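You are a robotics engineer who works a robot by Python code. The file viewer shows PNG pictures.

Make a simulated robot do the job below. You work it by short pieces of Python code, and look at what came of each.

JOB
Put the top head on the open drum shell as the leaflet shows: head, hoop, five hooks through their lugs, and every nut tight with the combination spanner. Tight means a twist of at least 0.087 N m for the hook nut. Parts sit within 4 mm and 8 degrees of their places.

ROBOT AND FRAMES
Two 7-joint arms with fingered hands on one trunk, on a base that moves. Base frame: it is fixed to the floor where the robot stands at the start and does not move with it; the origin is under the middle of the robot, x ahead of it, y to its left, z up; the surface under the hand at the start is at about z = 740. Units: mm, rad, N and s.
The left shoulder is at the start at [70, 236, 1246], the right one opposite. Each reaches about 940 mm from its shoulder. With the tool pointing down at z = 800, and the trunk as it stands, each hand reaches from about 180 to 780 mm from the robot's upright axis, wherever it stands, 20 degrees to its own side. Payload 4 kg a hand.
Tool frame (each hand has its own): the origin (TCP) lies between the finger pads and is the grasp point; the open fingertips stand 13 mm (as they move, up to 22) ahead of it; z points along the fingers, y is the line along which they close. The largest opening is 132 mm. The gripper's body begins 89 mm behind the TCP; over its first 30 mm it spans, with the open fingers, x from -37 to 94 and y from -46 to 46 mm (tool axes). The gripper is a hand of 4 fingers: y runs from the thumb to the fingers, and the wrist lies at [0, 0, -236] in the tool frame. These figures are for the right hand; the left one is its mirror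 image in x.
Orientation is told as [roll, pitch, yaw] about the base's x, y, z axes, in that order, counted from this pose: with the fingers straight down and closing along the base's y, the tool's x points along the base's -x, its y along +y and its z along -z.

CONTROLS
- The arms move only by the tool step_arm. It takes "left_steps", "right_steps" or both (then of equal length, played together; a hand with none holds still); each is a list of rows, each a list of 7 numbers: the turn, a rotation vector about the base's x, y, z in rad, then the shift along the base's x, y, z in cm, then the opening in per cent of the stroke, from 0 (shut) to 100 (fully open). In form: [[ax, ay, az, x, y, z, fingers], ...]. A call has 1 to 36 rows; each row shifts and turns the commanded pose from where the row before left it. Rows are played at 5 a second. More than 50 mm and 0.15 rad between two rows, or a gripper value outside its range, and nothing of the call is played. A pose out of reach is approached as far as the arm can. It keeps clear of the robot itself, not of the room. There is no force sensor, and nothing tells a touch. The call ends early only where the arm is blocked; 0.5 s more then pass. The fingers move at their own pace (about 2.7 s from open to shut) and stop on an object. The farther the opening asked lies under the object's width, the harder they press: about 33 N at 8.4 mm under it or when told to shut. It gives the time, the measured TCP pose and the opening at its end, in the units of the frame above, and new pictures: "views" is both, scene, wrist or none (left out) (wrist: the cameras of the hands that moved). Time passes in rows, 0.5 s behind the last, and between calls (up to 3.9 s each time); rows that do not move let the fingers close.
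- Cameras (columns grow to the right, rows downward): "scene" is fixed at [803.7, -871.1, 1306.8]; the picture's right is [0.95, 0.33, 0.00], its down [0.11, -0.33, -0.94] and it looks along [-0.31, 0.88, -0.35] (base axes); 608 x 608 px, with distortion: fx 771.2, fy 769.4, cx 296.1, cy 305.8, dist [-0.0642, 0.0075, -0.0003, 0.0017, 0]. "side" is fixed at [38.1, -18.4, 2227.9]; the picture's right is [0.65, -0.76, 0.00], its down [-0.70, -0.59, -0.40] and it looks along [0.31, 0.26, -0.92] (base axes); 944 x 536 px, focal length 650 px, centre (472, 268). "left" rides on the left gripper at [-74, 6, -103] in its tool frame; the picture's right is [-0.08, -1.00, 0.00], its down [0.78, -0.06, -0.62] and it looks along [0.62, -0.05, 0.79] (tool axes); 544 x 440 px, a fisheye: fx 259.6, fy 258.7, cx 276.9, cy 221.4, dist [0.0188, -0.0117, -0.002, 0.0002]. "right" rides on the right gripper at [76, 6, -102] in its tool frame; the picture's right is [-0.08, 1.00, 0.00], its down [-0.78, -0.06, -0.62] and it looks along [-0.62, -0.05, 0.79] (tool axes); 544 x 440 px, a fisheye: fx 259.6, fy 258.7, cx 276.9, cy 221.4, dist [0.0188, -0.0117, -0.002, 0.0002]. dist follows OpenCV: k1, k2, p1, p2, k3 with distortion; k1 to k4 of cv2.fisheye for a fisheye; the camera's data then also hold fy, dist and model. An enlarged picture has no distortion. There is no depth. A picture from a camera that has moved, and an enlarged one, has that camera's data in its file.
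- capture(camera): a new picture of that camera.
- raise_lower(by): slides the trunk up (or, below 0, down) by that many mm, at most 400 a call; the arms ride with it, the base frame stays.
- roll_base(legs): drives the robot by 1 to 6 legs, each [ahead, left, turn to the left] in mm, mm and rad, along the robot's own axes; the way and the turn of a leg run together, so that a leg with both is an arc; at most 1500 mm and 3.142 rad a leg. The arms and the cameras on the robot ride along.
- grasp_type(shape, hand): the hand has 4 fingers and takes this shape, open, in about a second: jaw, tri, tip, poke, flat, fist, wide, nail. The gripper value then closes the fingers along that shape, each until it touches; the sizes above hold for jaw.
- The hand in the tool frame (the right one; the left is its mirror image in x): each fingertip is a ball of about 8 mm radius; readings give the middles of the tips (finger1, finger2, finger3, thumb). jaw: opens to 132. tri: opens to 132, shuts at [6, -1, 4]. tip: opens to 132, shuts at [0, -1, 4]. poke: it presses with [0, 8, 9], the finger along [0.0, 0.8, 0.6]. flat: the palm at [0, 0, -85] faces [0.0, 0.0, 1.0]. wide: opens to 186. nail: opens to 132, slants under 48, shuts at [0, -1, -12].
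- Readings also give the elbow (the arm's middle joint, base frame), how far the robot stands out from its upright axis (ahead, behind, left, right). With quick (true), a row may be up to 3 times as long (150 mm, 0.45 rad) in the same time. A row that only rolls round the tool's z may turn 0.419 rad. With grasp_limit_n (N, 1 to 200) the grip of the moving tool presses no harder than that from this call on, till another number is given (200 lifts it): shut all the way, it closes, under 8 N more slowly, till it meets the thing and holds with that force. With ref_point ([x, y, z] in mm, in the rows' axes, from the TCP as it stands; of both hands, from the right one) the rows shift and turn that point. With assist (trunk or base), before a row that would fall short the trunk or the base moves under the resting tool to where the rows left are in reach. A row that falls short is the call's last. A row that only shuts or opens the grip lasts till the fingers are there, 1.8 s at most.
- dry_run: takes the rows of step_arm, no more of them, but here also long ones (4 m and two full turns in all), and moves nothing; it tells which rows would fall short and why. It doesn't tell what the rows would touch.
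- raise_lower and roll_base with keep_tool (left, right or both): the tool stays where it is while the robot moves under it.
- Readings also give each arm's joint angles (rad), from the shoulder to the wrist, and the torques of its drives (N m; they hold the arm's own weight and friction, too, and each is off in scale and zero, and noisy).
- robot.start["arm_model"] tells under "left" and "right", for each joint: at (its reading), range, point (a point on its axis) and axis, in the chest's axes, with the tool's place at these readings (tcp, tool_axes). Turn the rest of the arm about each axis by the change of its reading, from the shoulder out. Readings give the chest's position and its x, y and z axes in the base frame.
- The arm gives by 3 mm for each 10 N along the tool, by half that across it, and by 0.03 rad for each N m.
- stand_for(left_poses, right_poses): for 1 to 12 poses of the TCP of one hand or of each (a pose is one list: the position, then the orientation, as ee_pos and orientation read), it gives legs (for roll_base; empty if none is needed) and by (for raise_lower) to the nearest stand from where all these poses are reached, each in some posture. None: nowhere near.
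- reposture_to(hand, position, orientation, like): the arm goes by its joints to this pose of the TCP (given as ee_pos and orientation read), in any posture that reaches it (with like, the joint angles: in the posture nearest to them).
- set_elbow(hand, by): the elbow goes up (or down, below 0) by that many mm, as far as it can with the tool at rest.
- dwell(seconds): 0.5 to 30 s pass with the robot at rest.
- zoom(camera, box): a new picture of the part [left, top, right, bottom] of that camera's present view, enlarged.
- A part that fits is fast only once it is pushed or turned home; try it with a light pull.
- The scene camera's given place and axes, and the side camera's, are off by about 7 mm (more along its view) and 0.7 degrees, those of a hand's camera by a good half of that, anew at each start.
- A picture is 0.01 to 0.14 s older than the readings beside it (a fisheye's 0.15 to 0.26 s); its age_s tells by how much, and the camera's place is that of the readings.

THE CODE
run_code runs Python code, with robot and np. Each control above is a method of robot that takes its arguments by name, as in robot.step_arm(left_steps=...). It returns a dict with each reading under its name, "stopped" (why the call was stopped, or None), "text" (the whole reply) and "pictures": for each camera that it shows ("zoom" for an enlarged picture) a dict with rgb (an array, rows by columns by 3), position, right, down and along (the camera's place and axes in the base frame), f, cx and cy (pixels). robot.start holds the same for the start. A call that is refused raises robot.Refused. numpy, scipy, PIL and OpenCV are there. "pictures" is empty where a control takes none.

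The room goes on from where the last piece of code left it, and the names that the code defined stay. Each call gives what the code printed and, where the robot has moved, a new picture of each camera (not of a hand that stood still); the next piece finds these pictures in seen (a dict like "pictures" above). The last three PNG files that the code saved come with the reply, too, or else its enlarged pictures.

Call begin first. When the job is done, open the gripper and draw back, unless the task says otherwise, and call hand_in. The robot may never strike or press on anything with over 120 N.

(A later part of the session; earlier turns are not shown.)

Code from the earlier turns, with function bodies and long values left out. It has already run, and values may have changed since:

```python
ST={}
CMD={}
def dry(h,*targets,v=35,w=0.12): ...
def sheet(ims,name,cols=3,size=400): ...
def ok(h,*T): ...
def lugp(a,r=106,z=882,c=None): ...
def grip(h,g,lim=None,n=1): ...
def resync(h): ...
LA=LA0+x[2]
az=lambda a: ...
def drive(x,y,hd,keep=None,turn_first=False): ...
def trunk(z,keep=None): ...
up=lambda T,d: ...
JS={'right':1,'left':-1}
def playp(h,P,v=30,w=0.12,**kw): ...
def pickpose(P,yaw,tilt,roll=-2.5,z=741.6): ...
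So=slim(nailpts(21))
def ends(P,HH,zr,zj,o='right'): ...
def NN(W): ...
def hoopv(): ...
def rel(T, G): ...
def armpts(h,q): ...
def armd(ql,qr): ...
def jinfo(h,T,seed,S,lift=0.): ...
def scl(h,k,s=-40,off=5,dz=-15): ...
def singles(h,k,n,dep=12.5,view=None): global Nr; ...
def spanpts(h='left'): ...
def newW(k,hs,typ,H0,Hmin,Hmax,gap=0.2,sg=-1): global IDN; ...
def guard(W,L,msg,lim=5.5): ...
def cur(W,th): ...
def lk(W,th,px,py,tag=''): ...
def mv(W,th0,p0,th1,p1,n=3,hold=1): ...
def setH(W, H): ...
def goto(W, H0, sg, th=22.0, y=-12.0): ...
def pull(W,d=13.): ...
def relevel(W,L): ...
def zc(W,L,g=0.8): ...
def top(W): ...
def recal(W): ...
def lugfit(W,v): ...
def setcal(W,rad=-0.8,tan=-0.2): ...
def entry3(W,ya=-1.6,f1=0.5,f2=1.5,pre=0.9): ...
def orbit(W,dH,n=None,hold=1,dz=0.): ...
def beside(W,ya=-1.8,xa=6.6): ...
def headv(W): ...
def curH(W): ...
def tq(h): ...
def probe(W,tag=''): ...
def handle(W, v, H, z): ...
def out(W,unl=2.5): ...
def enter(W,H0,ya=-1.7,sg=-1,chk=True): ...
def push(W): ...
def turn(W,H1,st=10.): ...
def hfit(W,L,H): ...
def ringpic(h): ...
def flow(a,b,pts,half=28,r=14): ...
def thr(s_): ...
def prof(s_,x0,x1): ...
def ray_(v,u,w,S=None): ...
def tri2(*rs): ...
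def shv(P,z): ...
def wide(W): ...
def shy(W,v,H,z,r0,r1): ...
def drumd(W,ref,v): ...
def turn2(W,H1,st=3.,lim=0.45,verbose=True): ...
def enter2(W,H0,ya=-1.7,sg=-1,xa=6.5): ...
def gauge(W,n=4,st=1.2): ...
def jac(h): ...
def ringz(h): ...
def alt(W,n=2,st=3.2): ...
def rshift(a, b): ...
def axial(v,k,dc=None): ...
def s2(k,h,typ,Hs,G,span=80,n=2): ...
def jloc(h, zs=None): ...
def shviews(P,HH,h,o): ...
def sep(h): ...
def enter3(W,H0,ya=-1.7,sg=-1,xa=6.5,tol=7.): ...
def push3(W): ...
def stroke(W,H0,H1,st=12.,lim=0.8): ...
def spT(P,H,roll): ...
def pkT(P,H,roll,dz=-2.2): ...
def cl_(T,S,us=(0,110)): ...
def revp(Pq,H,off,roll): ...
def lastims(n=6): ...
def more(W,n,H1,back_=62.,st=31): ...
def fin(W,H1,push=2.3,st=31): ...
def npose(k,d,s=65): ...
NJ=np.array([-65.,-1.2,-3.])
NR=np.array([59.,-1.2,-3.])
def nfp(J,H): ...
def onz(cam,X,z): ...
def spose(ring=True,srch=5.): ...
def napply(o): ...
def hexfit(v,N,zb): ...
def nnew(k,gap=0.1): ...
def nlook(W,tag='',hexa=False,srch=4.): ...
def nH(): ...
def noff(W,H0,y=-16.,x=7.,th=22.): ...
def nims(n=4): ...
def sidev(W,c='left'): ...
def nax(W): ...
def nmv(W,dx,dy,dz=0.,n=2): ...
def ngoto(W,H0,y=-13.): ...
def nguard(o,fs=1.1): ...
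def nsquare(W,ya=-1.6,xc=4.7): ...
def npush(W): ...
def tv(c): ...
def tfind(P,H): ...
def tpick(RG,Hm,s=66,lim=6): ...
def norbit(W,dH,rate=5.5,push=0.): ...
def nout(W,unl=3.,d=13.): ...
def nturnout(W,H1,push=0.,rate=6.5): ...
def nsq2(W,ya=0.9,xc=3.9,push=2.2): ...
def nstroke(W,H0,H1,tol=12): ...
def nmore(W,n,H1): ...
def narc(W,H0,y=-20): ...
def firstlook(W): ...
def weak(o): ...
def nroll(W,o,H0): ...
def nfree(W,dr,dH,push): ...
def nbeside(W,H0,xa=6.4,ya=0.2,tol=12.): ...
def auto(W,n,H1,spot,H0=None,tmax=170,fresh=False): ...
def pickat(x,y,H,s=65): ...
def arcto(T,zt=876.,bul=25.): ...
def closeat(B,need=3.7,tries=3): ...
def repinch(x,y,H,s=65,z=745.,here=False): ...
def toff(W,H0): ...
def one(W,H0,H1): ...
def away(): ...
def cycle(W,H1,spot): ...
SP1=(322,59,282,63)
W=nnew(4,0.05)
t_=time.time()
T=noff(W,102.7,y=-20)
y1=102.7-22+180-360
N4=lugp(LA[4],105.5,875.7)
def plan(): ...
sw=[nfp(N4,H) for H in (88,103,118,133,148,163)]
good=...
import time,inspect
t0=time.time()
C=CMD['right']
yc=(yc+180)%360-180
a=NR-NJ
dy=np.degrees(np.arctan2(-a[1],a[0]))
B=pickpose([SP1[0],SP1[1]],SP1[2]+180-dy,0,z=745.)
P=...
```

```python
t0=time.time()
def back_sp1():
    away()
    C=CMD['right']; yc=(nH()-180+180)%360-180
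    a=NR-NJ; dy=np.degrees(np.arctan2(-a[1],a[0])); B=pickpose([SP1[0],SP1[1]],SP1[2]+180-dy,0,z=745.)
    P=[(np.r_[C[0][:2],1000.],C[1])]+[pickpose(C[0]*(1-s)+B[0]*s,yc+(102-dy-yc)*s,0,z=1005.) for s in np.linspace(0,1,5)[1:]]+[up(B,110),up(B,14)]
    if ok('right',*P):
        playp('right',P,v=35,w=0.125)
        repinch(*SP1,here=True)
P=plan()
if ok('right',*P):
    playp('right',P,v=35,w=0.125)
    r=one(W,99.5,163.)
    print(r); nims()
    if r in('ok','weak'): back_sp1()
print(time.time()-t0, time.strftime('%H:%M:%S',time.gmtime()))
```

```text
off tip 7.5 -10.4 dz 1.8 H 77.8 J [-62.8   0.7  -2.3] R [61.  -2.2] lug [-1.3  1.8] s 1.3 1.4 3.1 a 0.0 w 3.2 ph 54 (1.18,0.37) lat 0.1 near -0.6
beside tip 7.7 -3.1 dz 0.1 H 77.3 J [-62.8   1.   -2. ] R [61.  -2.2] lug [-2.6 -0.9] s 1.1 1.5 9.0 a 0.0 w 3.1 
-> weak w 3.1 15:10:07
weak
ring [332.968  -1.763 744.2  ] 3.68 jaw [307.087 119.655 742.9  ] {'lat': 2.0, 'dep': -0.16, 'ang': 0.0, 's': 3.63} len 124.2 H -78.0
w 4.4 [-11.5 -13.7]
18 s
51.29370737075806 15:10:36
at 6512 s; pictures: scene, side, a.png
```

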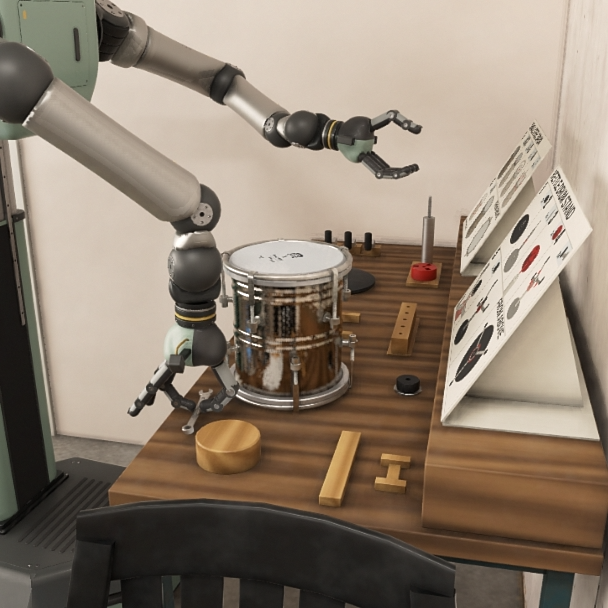

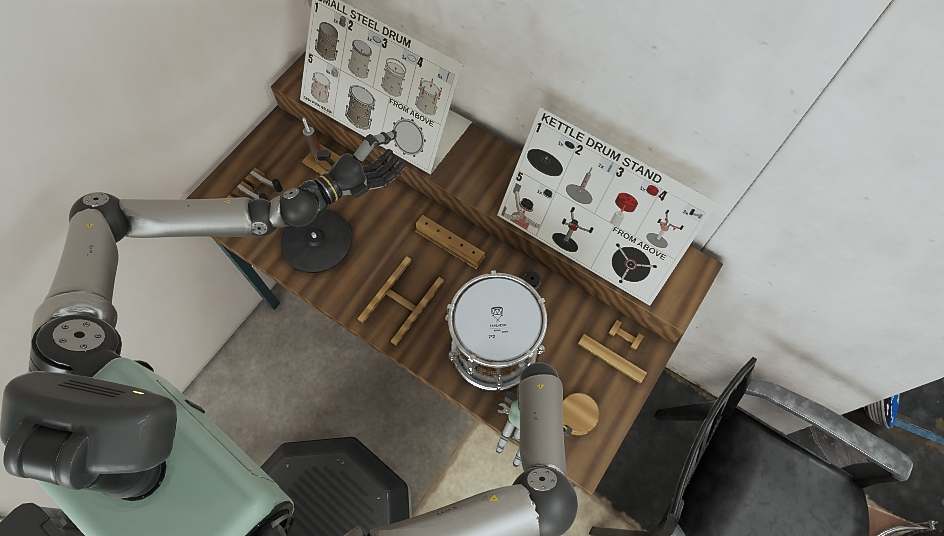

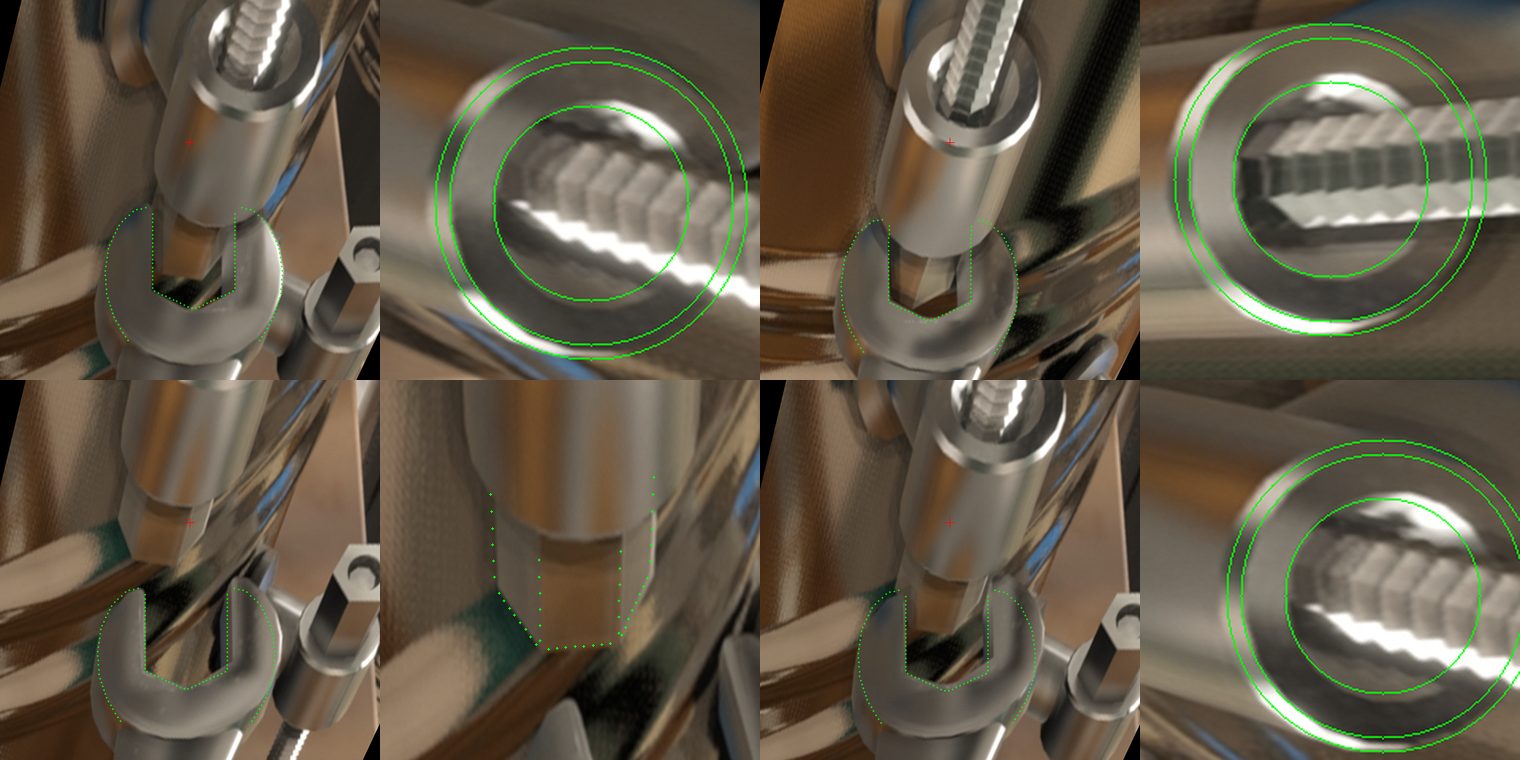

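```python
t0=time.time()
P=plan()
if ok('right',*P):
    playp('right',P,v=35,w=0.125)
    r=one(W,99.5,163.)
    print(r); nims()
    if r in('ok','weak'): back_sp1()
print(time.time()-t0, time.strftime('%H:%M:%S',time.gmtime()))
```

```text
    o=nsq2(W); napply(o)
    if o['tip'][1]<1.3:
        t0=o['tip'][1]; nmv(W,0,1.4,0.3*o['dz']); SETT['t']=ST['time_s']; o=nlook(W,'in2',srch=6.); nguard(o,0.7)
        if o['tip'][1]<1.3: return 'wedged'
    nturnout(W,H1,min(6.4-o['tip'][1],4.8)); print('== stroke',W['k'],'turned %.0f'%W['turned'],'%.0f+%.0f s'%(t1-t_,time.time()-t1)); return 'ok'

off tip 8.6 -12.8 dz 0.8 H 77.7 J [-62.    0.5  -3. ] R [61.7 -2.8] lug [-2.3 -1.7] s 1.9 1.3 3.0 a 0.5 w 3.9 ph 54 (1.28,0.46) lat 0.0 near -0.4
beside tip 7.3 -2.9 dz 0.8 H 77.7 J [-62.    0.4  -2.5] R [61.7 -2.8] lug [-1.2 -0.3] s 1.3 1.4 9.0 a 1.0 w 3.8 
beside tip 6.1 -0.2 dz 0.4 H 77.6 J [-62.    0.3  -2.5] R [61.7 -2.8] lug [-1.6  0.4] s 1.0 1.4 9.0 a 1.5 w 2.9 
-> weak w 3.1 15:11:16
weak
ring [335.367  -1.31  744.2  ] 3.76 jaw [310.251 119.339 742.9  ] {'lat': -0.88, 'dep': 0.8, 'ang': 0.0, 's': 3.99} len 123.2 H -78.2
w 2.8 [-10.3 -12.1]
w 4.1 [-11.3 -13.7]
27 s
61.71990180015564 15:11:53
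at 6559 s; pictures: scene, side, a.png
```

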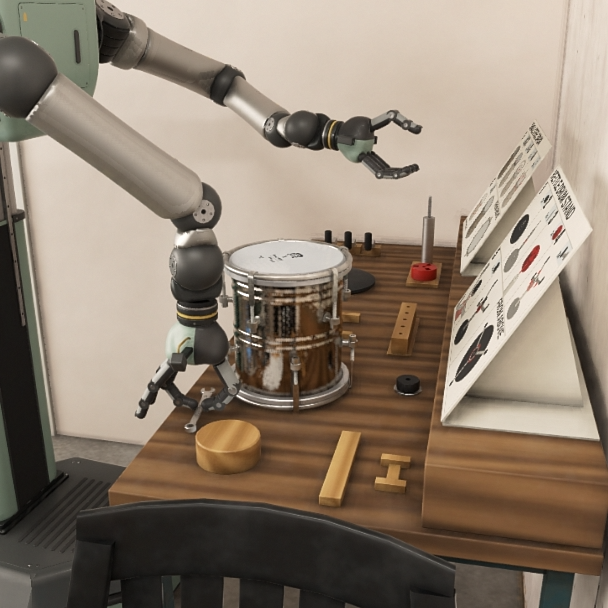

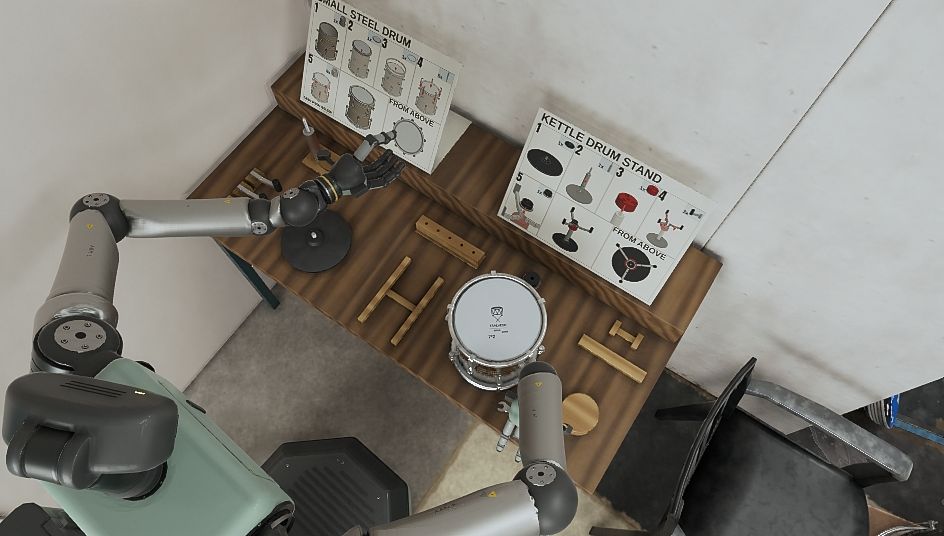

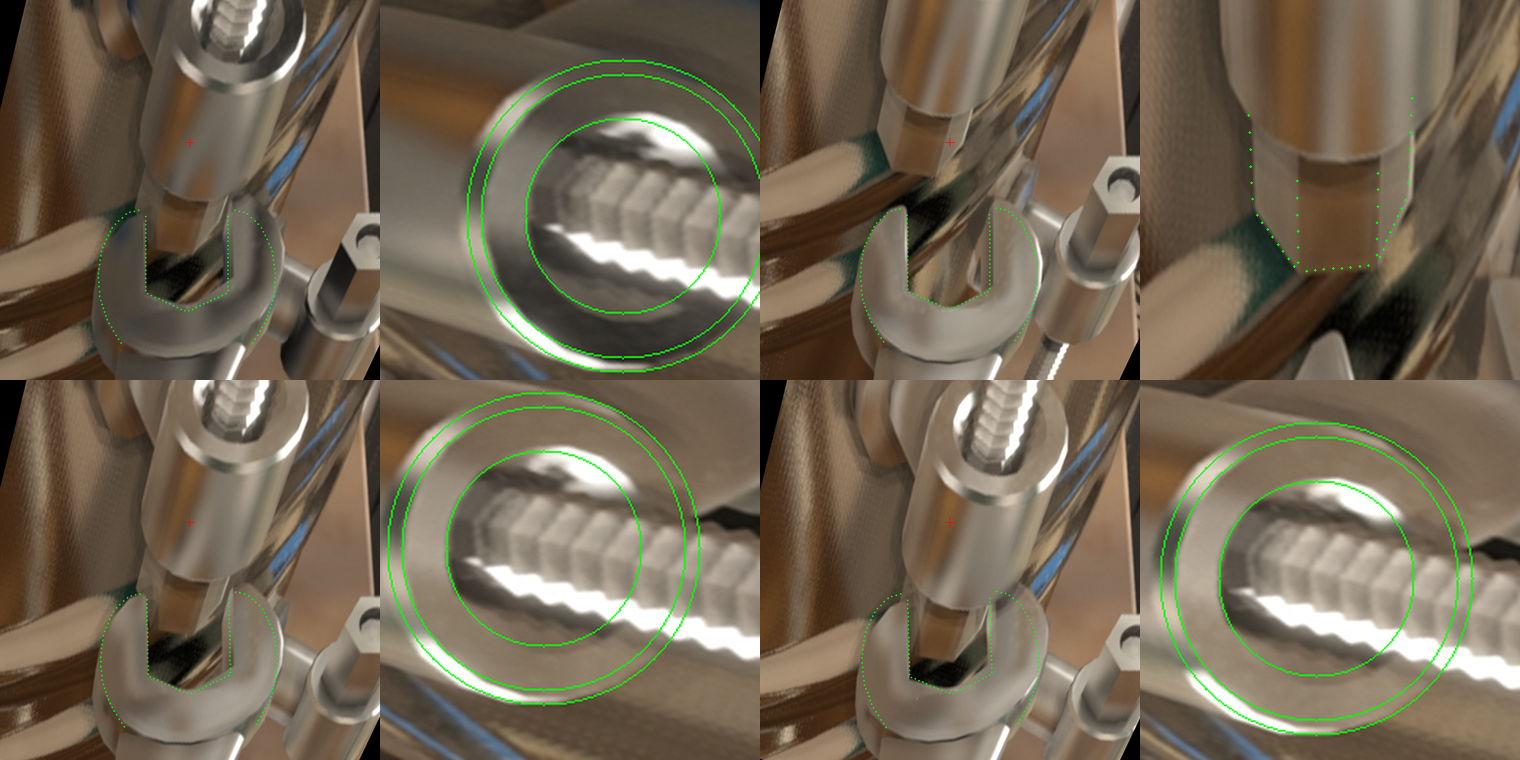

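```python
t0=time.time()
src=inspect.getsource(nbeside); print([l for l in src.splitlines() if 'weak' in l])
import re
src2=re.sub(r"if ([^\n:]*): return 'weak'", r"if (\1) and ST['right_grip_width']<2.6: return 'weak'", src)
print([l for l in src2.splitlines() if 'weak' in l]); exec(src2,globals())
P=plan()
if ok('right',*P):
    playp('right',P,v=35,w=0.125)
    r=one(W,99.5,163.)
    print(r); nims()
    if r in('ok','weak') and ST['right_grip_width']>0.8: back_sp1()
print(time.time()-t0, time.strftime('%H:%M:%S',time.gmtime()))
```

```text
["    if ST['right_grip_width']<2.9 or abs(a)>5.5: return 'weak'", "        if o['f']['s']<1.15 or o['Jt'][2]-NJ[2]>1.6 or ST['right_grip_width']<2.7 or abs(o['f']['ang']-0.9)>5.5: nmv(W,1,-12,0,3); return 'weak'", "    nmv(W,1,-12,0,3); return 'weak'"]
["    if (ST['right_grip_width']<2.9 or abs(a)>5.5) and ST['right_grip_width']<2.6: return 'weak'", "        if o['f']['s']<1.15 or o['Jt'][2]-NJ[2]>1.6 or ST['right_grip_width']<2.7 or abs(o['f']['ang']-0.9)>5.5: nmv(W,1,-12,0,3); return 'weak'", "    nmv(W,1,-12,0,3); return 'weak'"]
off tip 5.5 -12.0 dz -2.0 H 77.6 J [-63.2  -0.1  -3.1] R [60.6 -3.5] lug [-1.9  1. ] s 1.7 1.3 2.6 a 0.5 w 4.1 ph 56 (1.07,0.27) lat -0.2 near -0.7
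beside tip 8.0 -3.2 dz -0.5 H 78.5 J [-63.2  -0.4  -2.6] R [60.6 -3.5] lug [-1.3  1.4] s 1.4 1.4 9.0 a 0.0 w 4.2 
beside tip 6.0 -0.2 dz 0.7 H 78.4 J [-63.2  -0.7  -1.8] R [60.6 -3.5] lug [-1.4  0.2] s 1.1 1.3 9.0 a 1.5 w 2.5 
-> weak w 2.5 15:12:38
weak
ring [332.97   -3.151 744.2  ] 3.81 jaw [305.114 116.841 742.9  ] {'lat': 5.12, 'dep': 1.84, 'ang': 1.5, 's': 3.92} len 123.2 H -76.9
w 3.7 [-11.2 -12. ]
18 s
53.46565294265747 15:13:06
at 6597 s; pictures: scene, right, side, a.png
```

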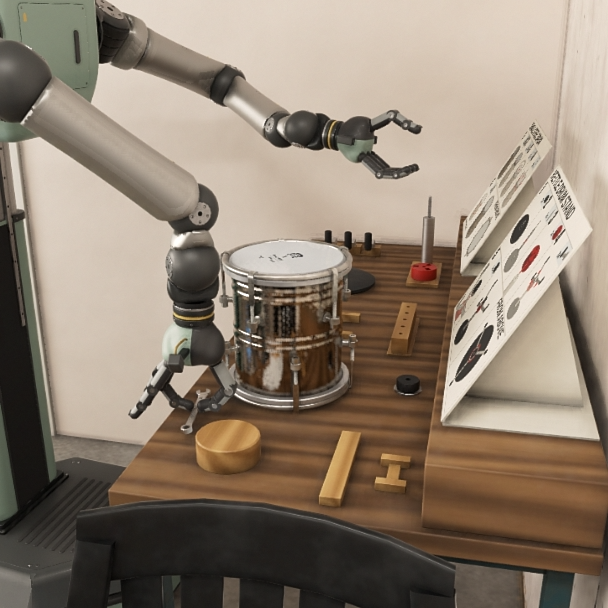

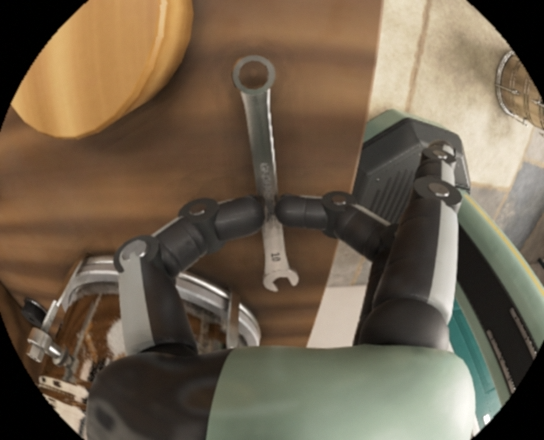

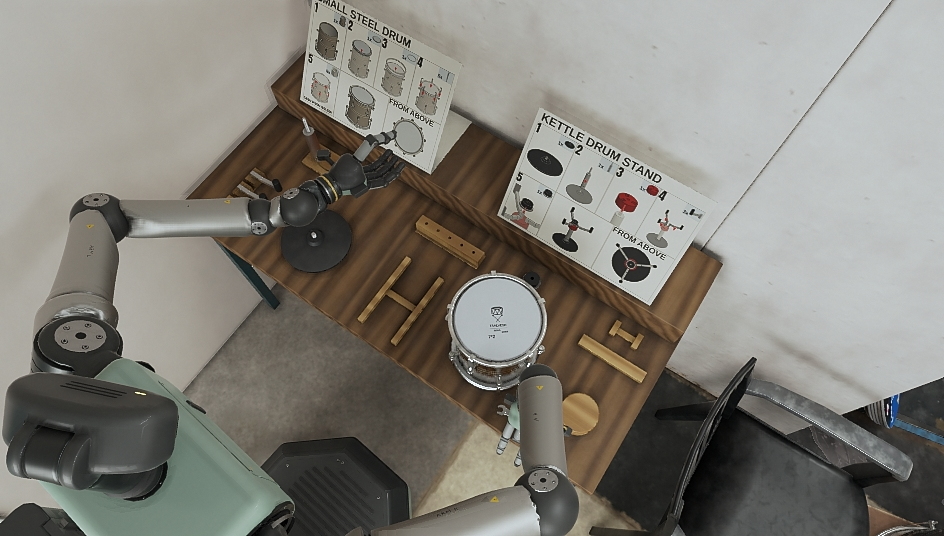

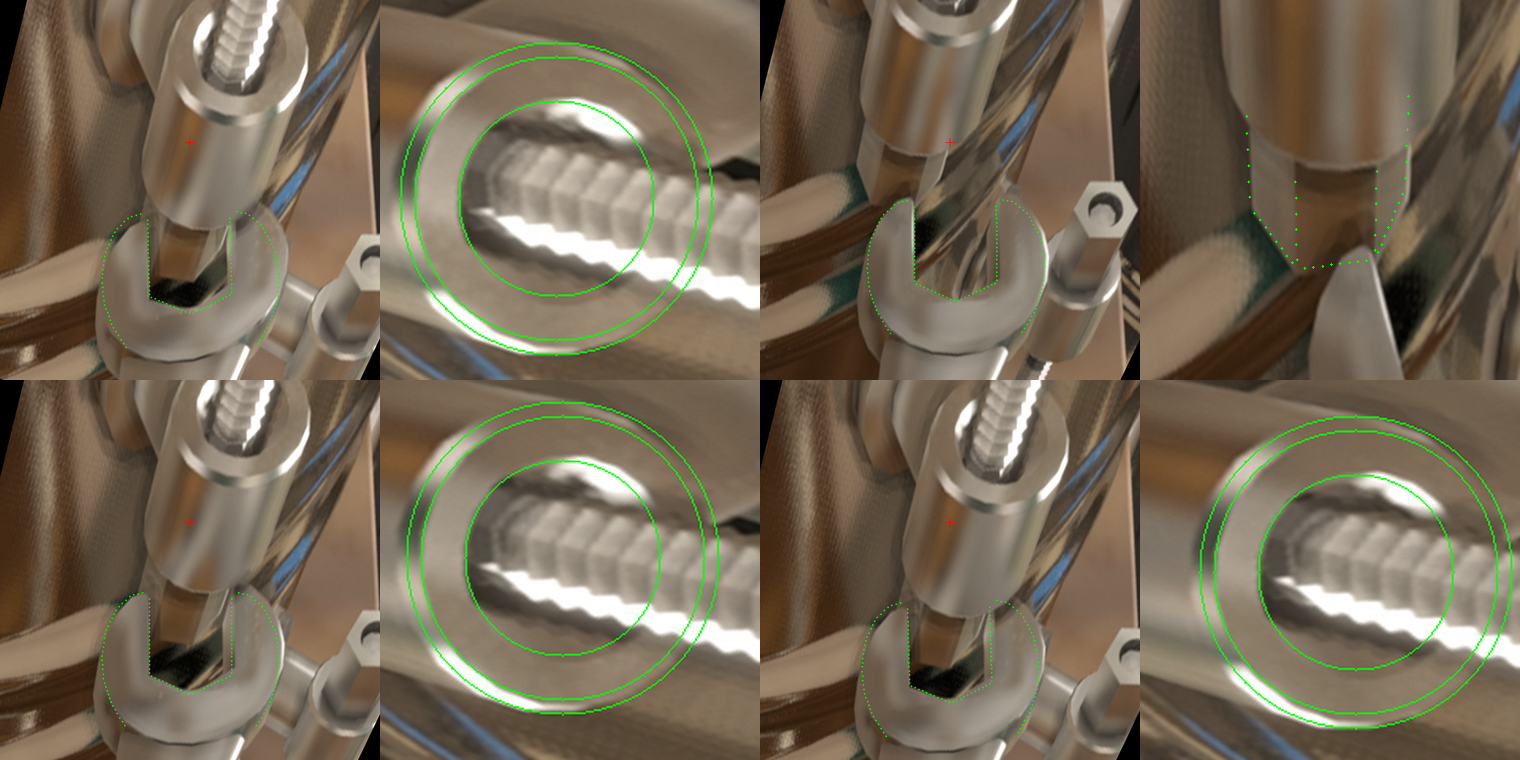

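```python
t0=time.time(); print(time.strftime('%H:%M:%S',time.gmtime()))
src3=src2.replace("o['f']['s']<1.15","o['f']['s']<0.85").replace("ST['right_grip_width']<2.7","ST['right_grip_width']<2.45"); exec(src3,globals()); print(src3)
P=plan()
if ok('right',*P):
    playp('right',P,v=35,w=0.125)
    r=one(W,97.5,163.)
    print(r); nims()
    if r in('ok','weak') and ST['right_grip_width']>0.8: back_sp1()
print(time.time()-t0, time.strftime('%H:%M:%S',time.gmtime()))
```

```text
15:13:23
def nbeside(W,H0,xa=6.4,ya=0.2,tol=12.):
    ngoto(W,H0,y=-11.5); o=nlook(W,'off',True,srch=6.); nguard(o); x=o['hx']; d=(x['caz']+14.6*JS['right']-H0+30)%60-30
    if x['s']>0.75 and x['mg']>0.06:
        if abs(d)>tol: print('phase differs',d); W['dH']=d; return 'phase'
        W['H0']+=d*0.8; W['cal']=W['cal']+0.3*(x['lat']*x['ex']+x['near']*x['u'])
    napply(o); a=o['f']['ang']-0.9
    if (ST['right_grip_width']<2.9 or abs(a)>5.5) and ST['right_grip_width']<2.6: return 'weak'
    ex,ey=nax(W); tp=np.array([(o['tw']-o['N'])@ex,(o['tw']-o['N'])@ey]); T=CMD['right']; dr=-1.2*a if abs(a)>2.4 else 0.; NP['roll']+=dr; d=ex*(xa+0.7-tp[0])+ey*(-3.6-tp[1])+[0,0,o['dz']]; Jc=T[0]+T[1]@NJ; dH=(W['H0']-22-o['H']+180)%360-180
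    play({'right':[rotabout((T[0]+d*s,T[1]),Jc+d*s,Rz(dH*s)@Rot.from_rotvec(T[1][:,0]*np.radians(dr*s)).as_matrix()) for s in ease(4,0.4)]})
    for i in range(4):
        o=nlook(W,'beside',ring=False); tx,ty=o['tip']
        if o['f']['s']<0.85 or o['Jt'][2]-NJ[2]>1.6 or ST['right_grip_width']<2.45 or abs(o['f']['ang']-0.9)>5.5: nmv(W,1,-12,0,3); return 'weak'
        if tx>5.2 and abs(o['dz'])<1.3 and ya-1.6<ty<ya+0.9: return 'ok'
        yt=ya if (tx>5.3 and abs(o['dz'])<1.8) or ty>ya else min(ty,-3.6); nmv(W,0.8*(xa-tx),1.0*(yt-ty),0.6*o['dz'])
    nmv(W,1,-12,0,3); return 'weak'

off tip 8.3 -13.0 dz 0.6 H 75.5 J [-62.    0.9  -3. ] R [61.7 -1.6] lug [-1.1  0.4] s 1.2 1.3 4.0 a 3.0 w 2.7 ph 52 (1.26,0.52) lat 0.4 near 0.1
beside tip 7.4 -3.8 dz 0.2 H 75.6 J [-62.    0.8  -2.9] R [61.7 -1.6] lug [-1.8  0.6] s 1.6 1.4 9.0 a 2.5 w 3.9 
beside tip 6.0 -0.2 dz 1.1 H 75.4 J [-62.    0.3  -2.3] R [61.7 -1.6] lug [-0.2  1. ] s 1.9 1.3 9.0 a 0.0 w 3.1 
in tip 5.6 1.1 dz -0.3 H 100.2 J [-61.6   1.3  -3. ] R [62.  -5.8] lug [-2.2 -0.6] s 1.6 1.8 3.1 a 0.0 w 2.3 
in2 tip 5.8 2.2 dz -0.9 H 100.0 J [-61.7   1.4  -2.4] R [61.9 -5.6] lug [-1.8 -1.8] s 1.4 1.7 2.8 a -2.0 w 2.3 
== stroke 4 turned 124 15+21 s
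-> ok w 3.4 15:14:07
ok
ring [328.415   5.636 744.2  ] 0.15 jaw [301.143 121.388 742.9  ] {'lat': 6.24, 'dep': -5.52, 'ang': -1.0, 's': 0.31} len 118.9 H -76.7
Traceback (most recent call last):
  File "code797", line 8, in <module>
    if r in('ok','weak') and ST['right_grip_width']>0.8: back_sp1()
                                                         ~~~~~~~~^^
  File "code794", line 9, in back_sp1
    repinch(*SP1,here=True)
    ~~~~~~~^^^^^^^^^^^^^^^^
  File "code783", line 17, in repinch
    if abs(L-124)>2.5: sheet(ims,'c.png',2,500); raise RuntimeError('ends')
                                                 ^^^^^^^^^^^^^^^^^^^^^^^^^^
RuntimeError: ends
at 6632 s; pictures: scene, right, side, a.png, c.png
```

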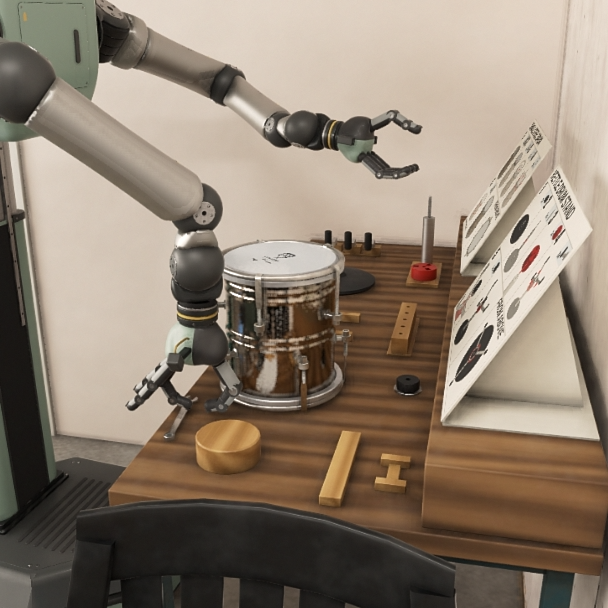

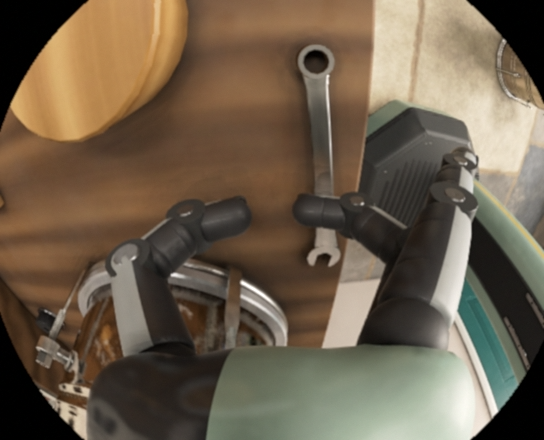

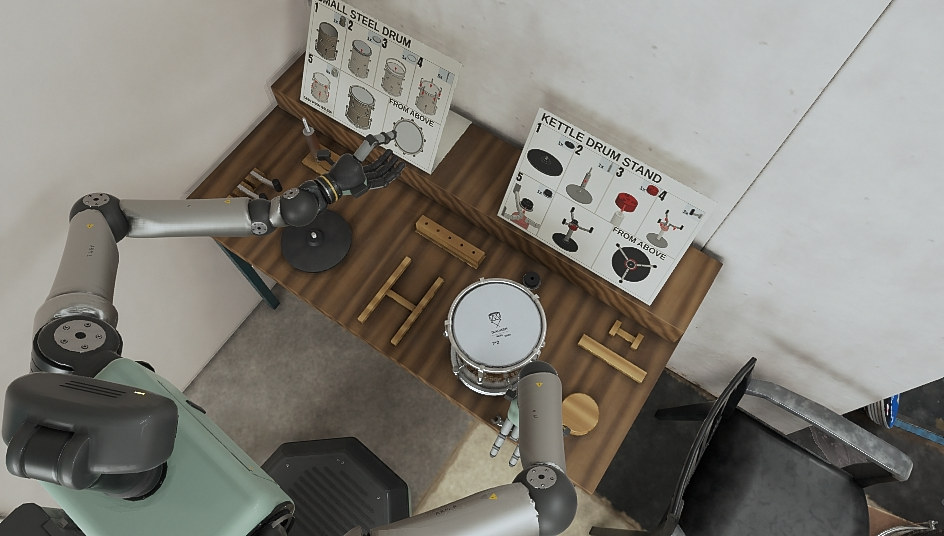

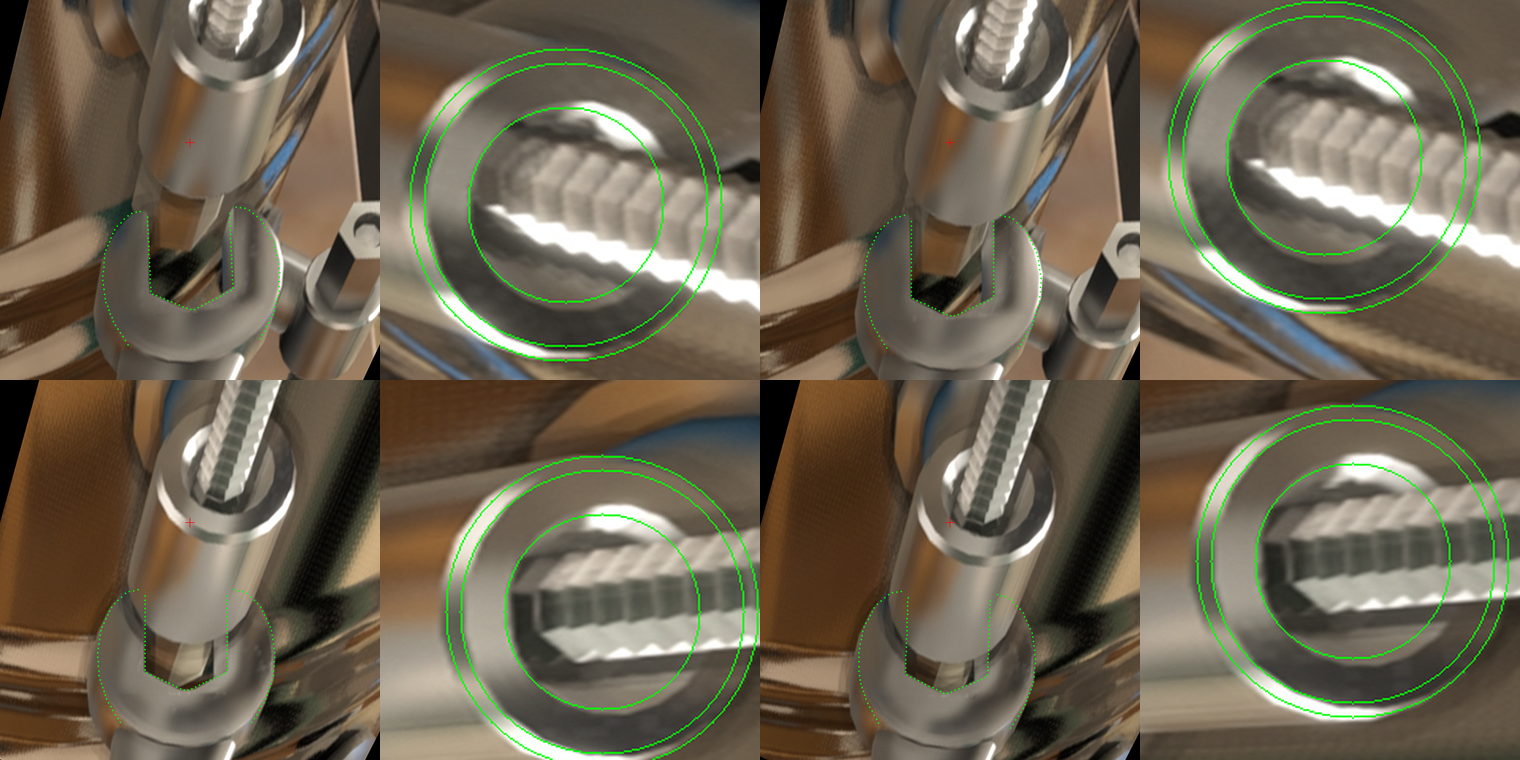

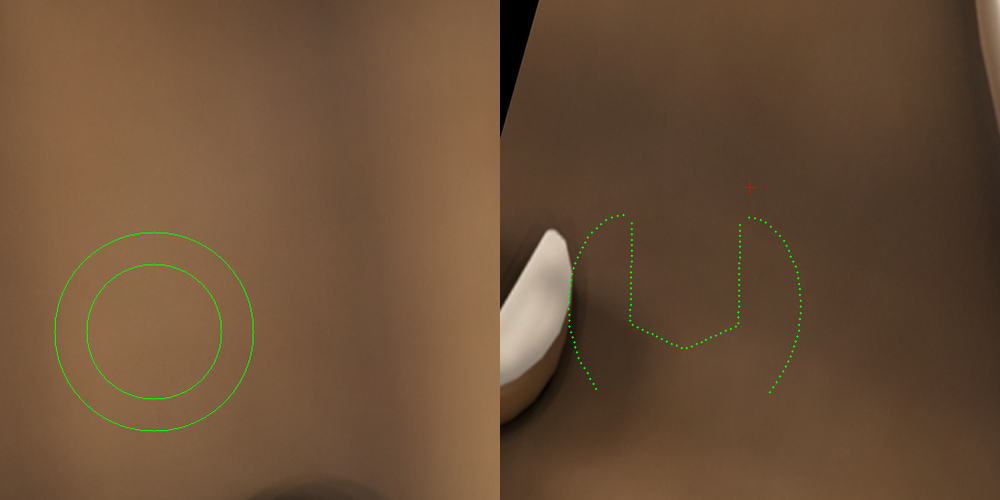

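```python
t0=time.time()
import cv2
p=seen['right']
def unp(u,v,z):
    K=np.array([[259.6,0,276.9],[0,258.7,221.4],[0,0,1]]); n=cv2.fisheye.undistortPoints(np.array([[[u,v]]],float),K,np.array([0.0188,-0.0117,-0.002,0.0002]))[0,0]
    d=np.array(p['right'])*n[0]+np.array(p['down'])*n[1]+np.array(p['along']); o=np.array(p['position']); return o+d*(z-o[2])/d[2]
a_=unp(315.5,62,744); b_=unp(323.5,255,743); m_=(a_+b_)/2; H_=np.degrees(np.arctan2(*(a_-b_)[1::-1]))%360; print(a_,b_,H_,np.linalg.norm(a_-b_))
JS['right']=1
B=pickpose(m_,H_+180,0,z=745.)
C=CMD['right']; playp('right',[up(C,10),up(B,18)],v=15)
try:
    RG,Jm,Hm,ims=ends(np.r_[m_[:2],743.],H_,744.2,742.9); L=np.linalg.norm(RG-Jm); sheet(ims,'c.png',2,400)
except Exception as e: print(e); L=0
if abs(L-124)>3: RG,Hm,L=a_,H_,124
closeat(pickpose(RG-az(Hm)*61,Hm+180,0,z=741.5))
C=CMD['right']; playp('right',[up(C,25)],v=8)
print('w',ST['right_grip_width'])
if ST['right_grip_width']>2:
    playp('right',[(np.r_[C[0][:2]+[-10,-15],900.],C[1]),(np.array([330.,20.,1020.]),C[1])],v=35)
    CL=CMD['left']; playp('left',[(CL[0]+[-180,40,60],CL[1])],v=45)
    drive(-45,230,0)
    print('w',ST['right_grip_width'],CMD['right'][0],CMD['left'][0])
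print(time.time()-t0)
```

```text
[310.119 -10.412 744.   ] [287.812  99.824 743.   ] 281.4397814795752 112.47411498432768
ring [316.772 -14.263 744.2  ] 0.16 jaw [282.911  94.594 742.9  ] {'lat': 6.64, 'dep': 2.32, 'ang': -7.0, 's': 0.45} len 114.0 H -72.7
w 5.1 [-11.4 -13.7]
w 5.1
base None [-44.2, 223.7, 0.004] [-41.7, 228.2, 1305.2] {}
w 4.5 [ 502.563 -106.803 1021.185] [ 516.922  521.943 1139.001]
27.30539608001709
at 6649 s; pictures: scene, right, left, side, c.png
```

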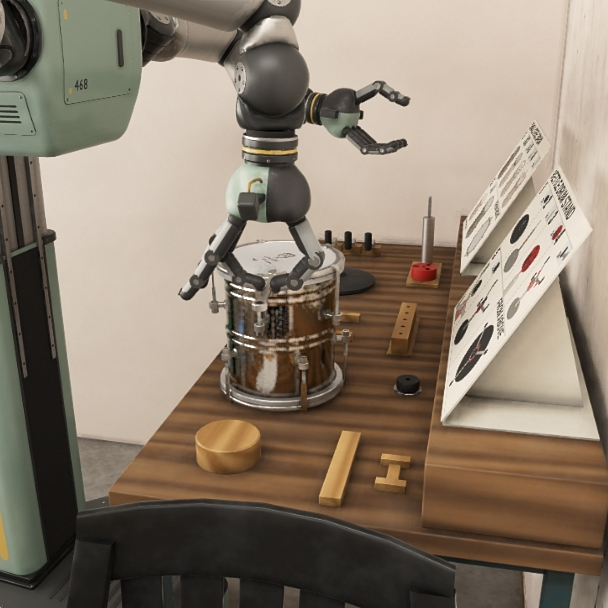

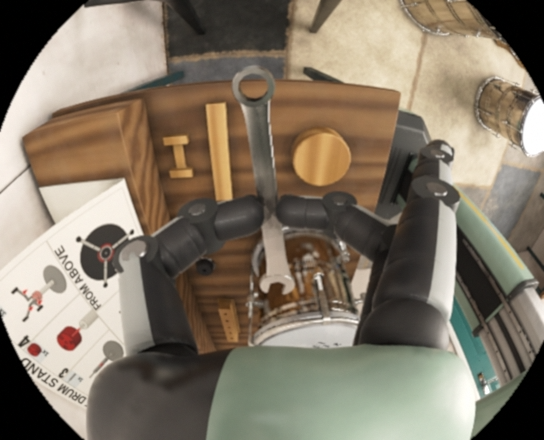

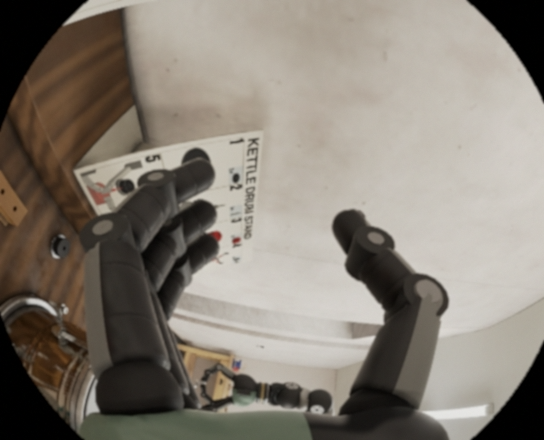

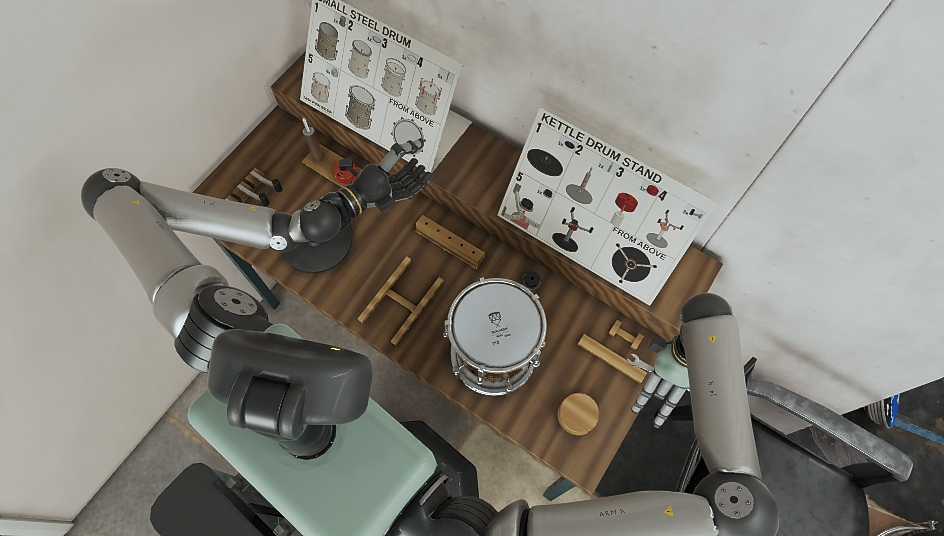

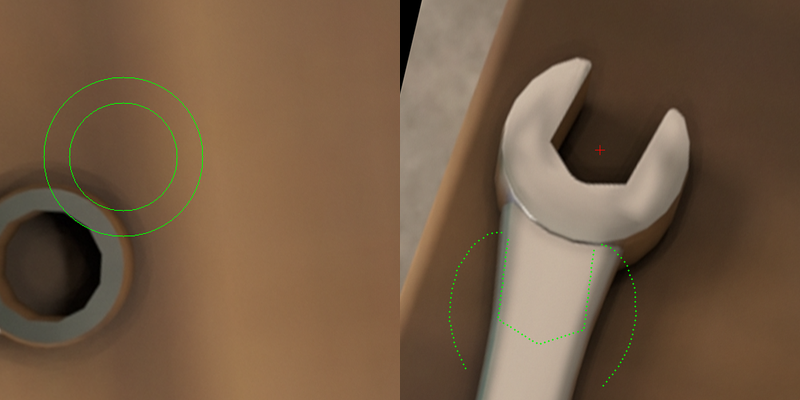

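```python
t0=time.time()
best=None
for x in (635,631,627,623,620,617):
    for roll in (-2.5,2,-6):
        B=pickpose([x,0.],98.6,0,roll=roll,z=754.5)
        c=cl_(B,So,(0,40,80)); print(x,roll,c)
        if best is None and c[0]>5: best=B
if best is None: best=pickpose([619,0.],98.6,0,z=754.5)
B=best; print(B[0])
trunk(1245)
P=[up(B,200),up(B,100),up(B,25)]
if ok('right',*P,B):
    playp('right',P,v=28)
print(ST['right_grip_width'],CMD['right'][0])
from PIL import Image
s0=robot.start['pictures']['side']['rgb']; s1=robot.capture(camera='side')['pictures']['side']['rgb']
Image.fromarray(np.hstack([s0[240:420,410:700],s1[240:420,410:700]]).astype('uint8')).resize((1450,450)).save('a.png')
print(time.time()-t0)
```

```text
635 -2.5 (-12.5, 'shelf', 9)
635 2 (-12.5, 'shelf', 9)
635 -6 (-12.5, 'shelf', 9)
631 -2.5 (-12.5, 'shelf', 9)
631 2 (-12.5, 'shelf', 9)
631 -6 (-12.5, 'shelf', 9)
627 -2.5 (-12.5, 'shelf', 9)
627 2 (-9.3, 'shelf', 9)
627 -6 (-12.5, 'shelf', 9)
623 -2.5 (-8.8, 'shelf', 9)
623 2 (-5.3, 'shelf', 9)
623 -6 (-11.3, 'shelf', 9)
620 -2.5 (-5.8, 'shelf', 9)
620 2 (-2.3, 'shelf', 9)
620 -6 (-8.3, 'shelf', 9)
617 -2.5 (-2.8, 'shelf', 9)
617 2 (0.7, 'shelf', 9)
617 -6 (-5.3, 'shelf', 9)
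[617.685  -0.199 751.555]
trunk None [-42.1, 229.2, 1245.8]
3.8 [617.685  -0.199 776.555]
8.79345417022705
at 6653 s; pictures: scene, right, left, side, a.png
```

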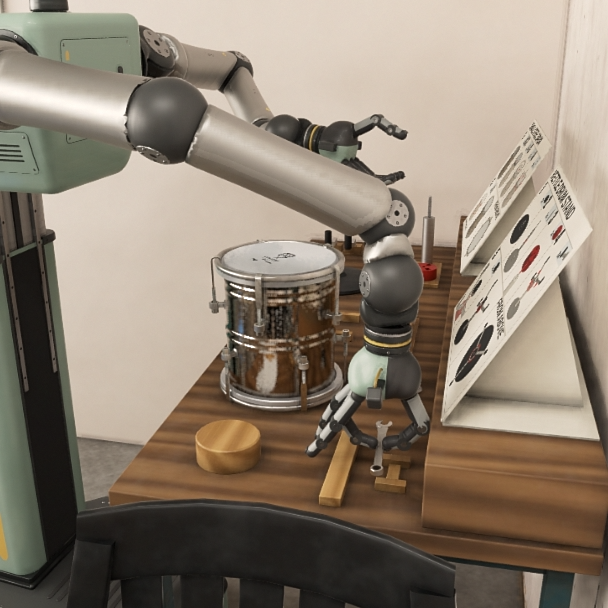

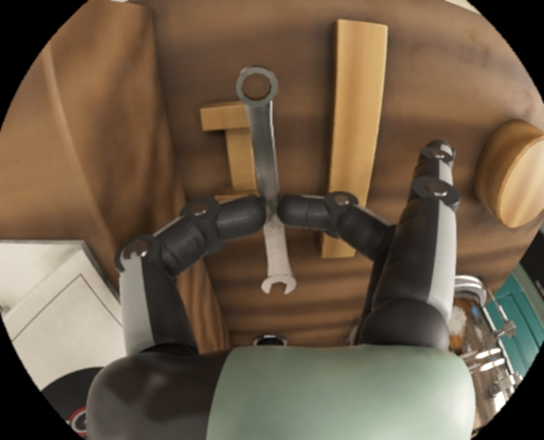

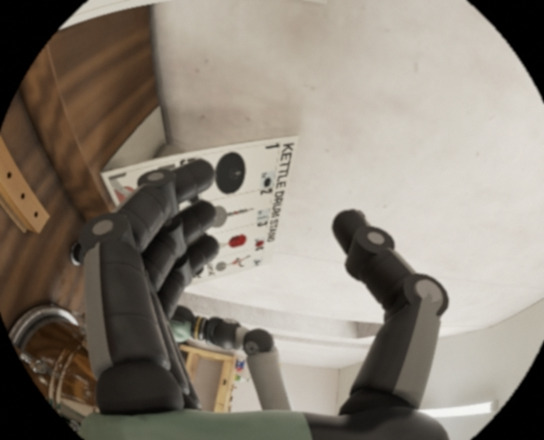

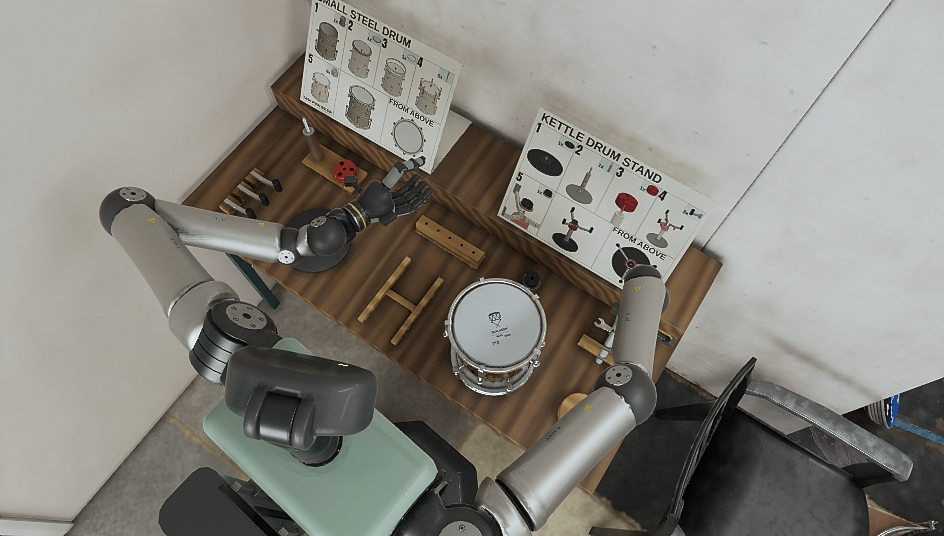

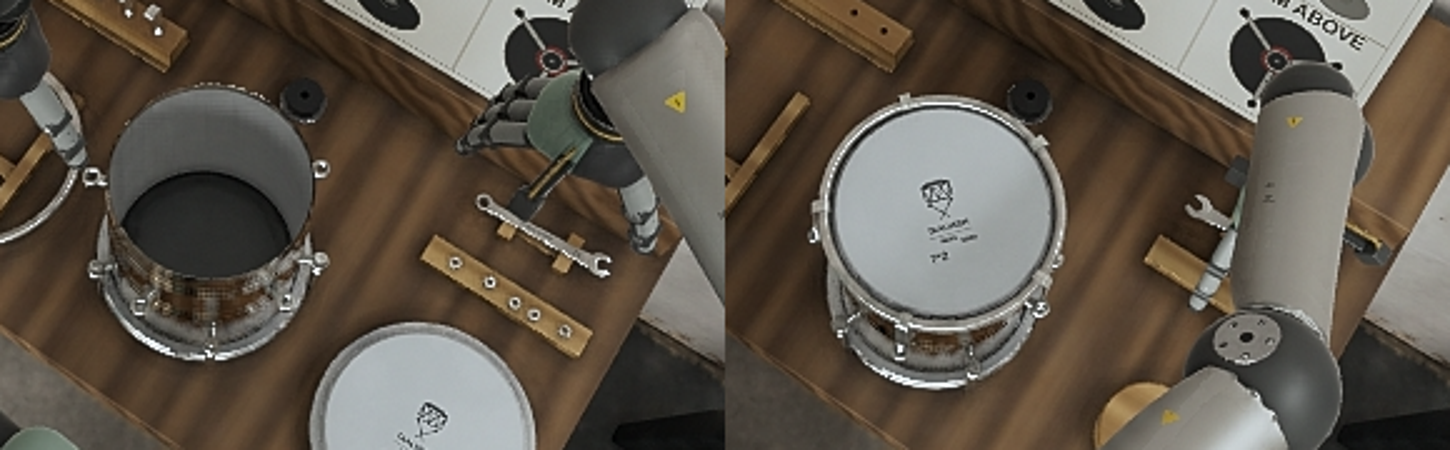

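```python
t0=time.time()
B=pickpose([621.5,0.],98.6,0,roll=3.5,z=755.5)
playp('right',[up(B,14)],v=6); playp('right',[up(B,4),B],v=4); print(ST['right_grip_width'],ST.get('right_ee_pos'),B[0])
grip('right',8); 
playp('right',[(B[0]+[-1,0,8],B[1]),(B[0]+[-3,0,16],B[1])],v=4)
playp('right',[(B[0]+[-12,0,30],B[1]),(B[0]+[-30,0,110],B[1])],v=15)
print(ST['right_grip_width'], time.time()-t0)
```

```text
3.6 [619.8, 1.3, 753.5] [620.497  -0.152 752.432]
9.9 6.450892925262451
at 6662 s; pictures: scene, right, side
```

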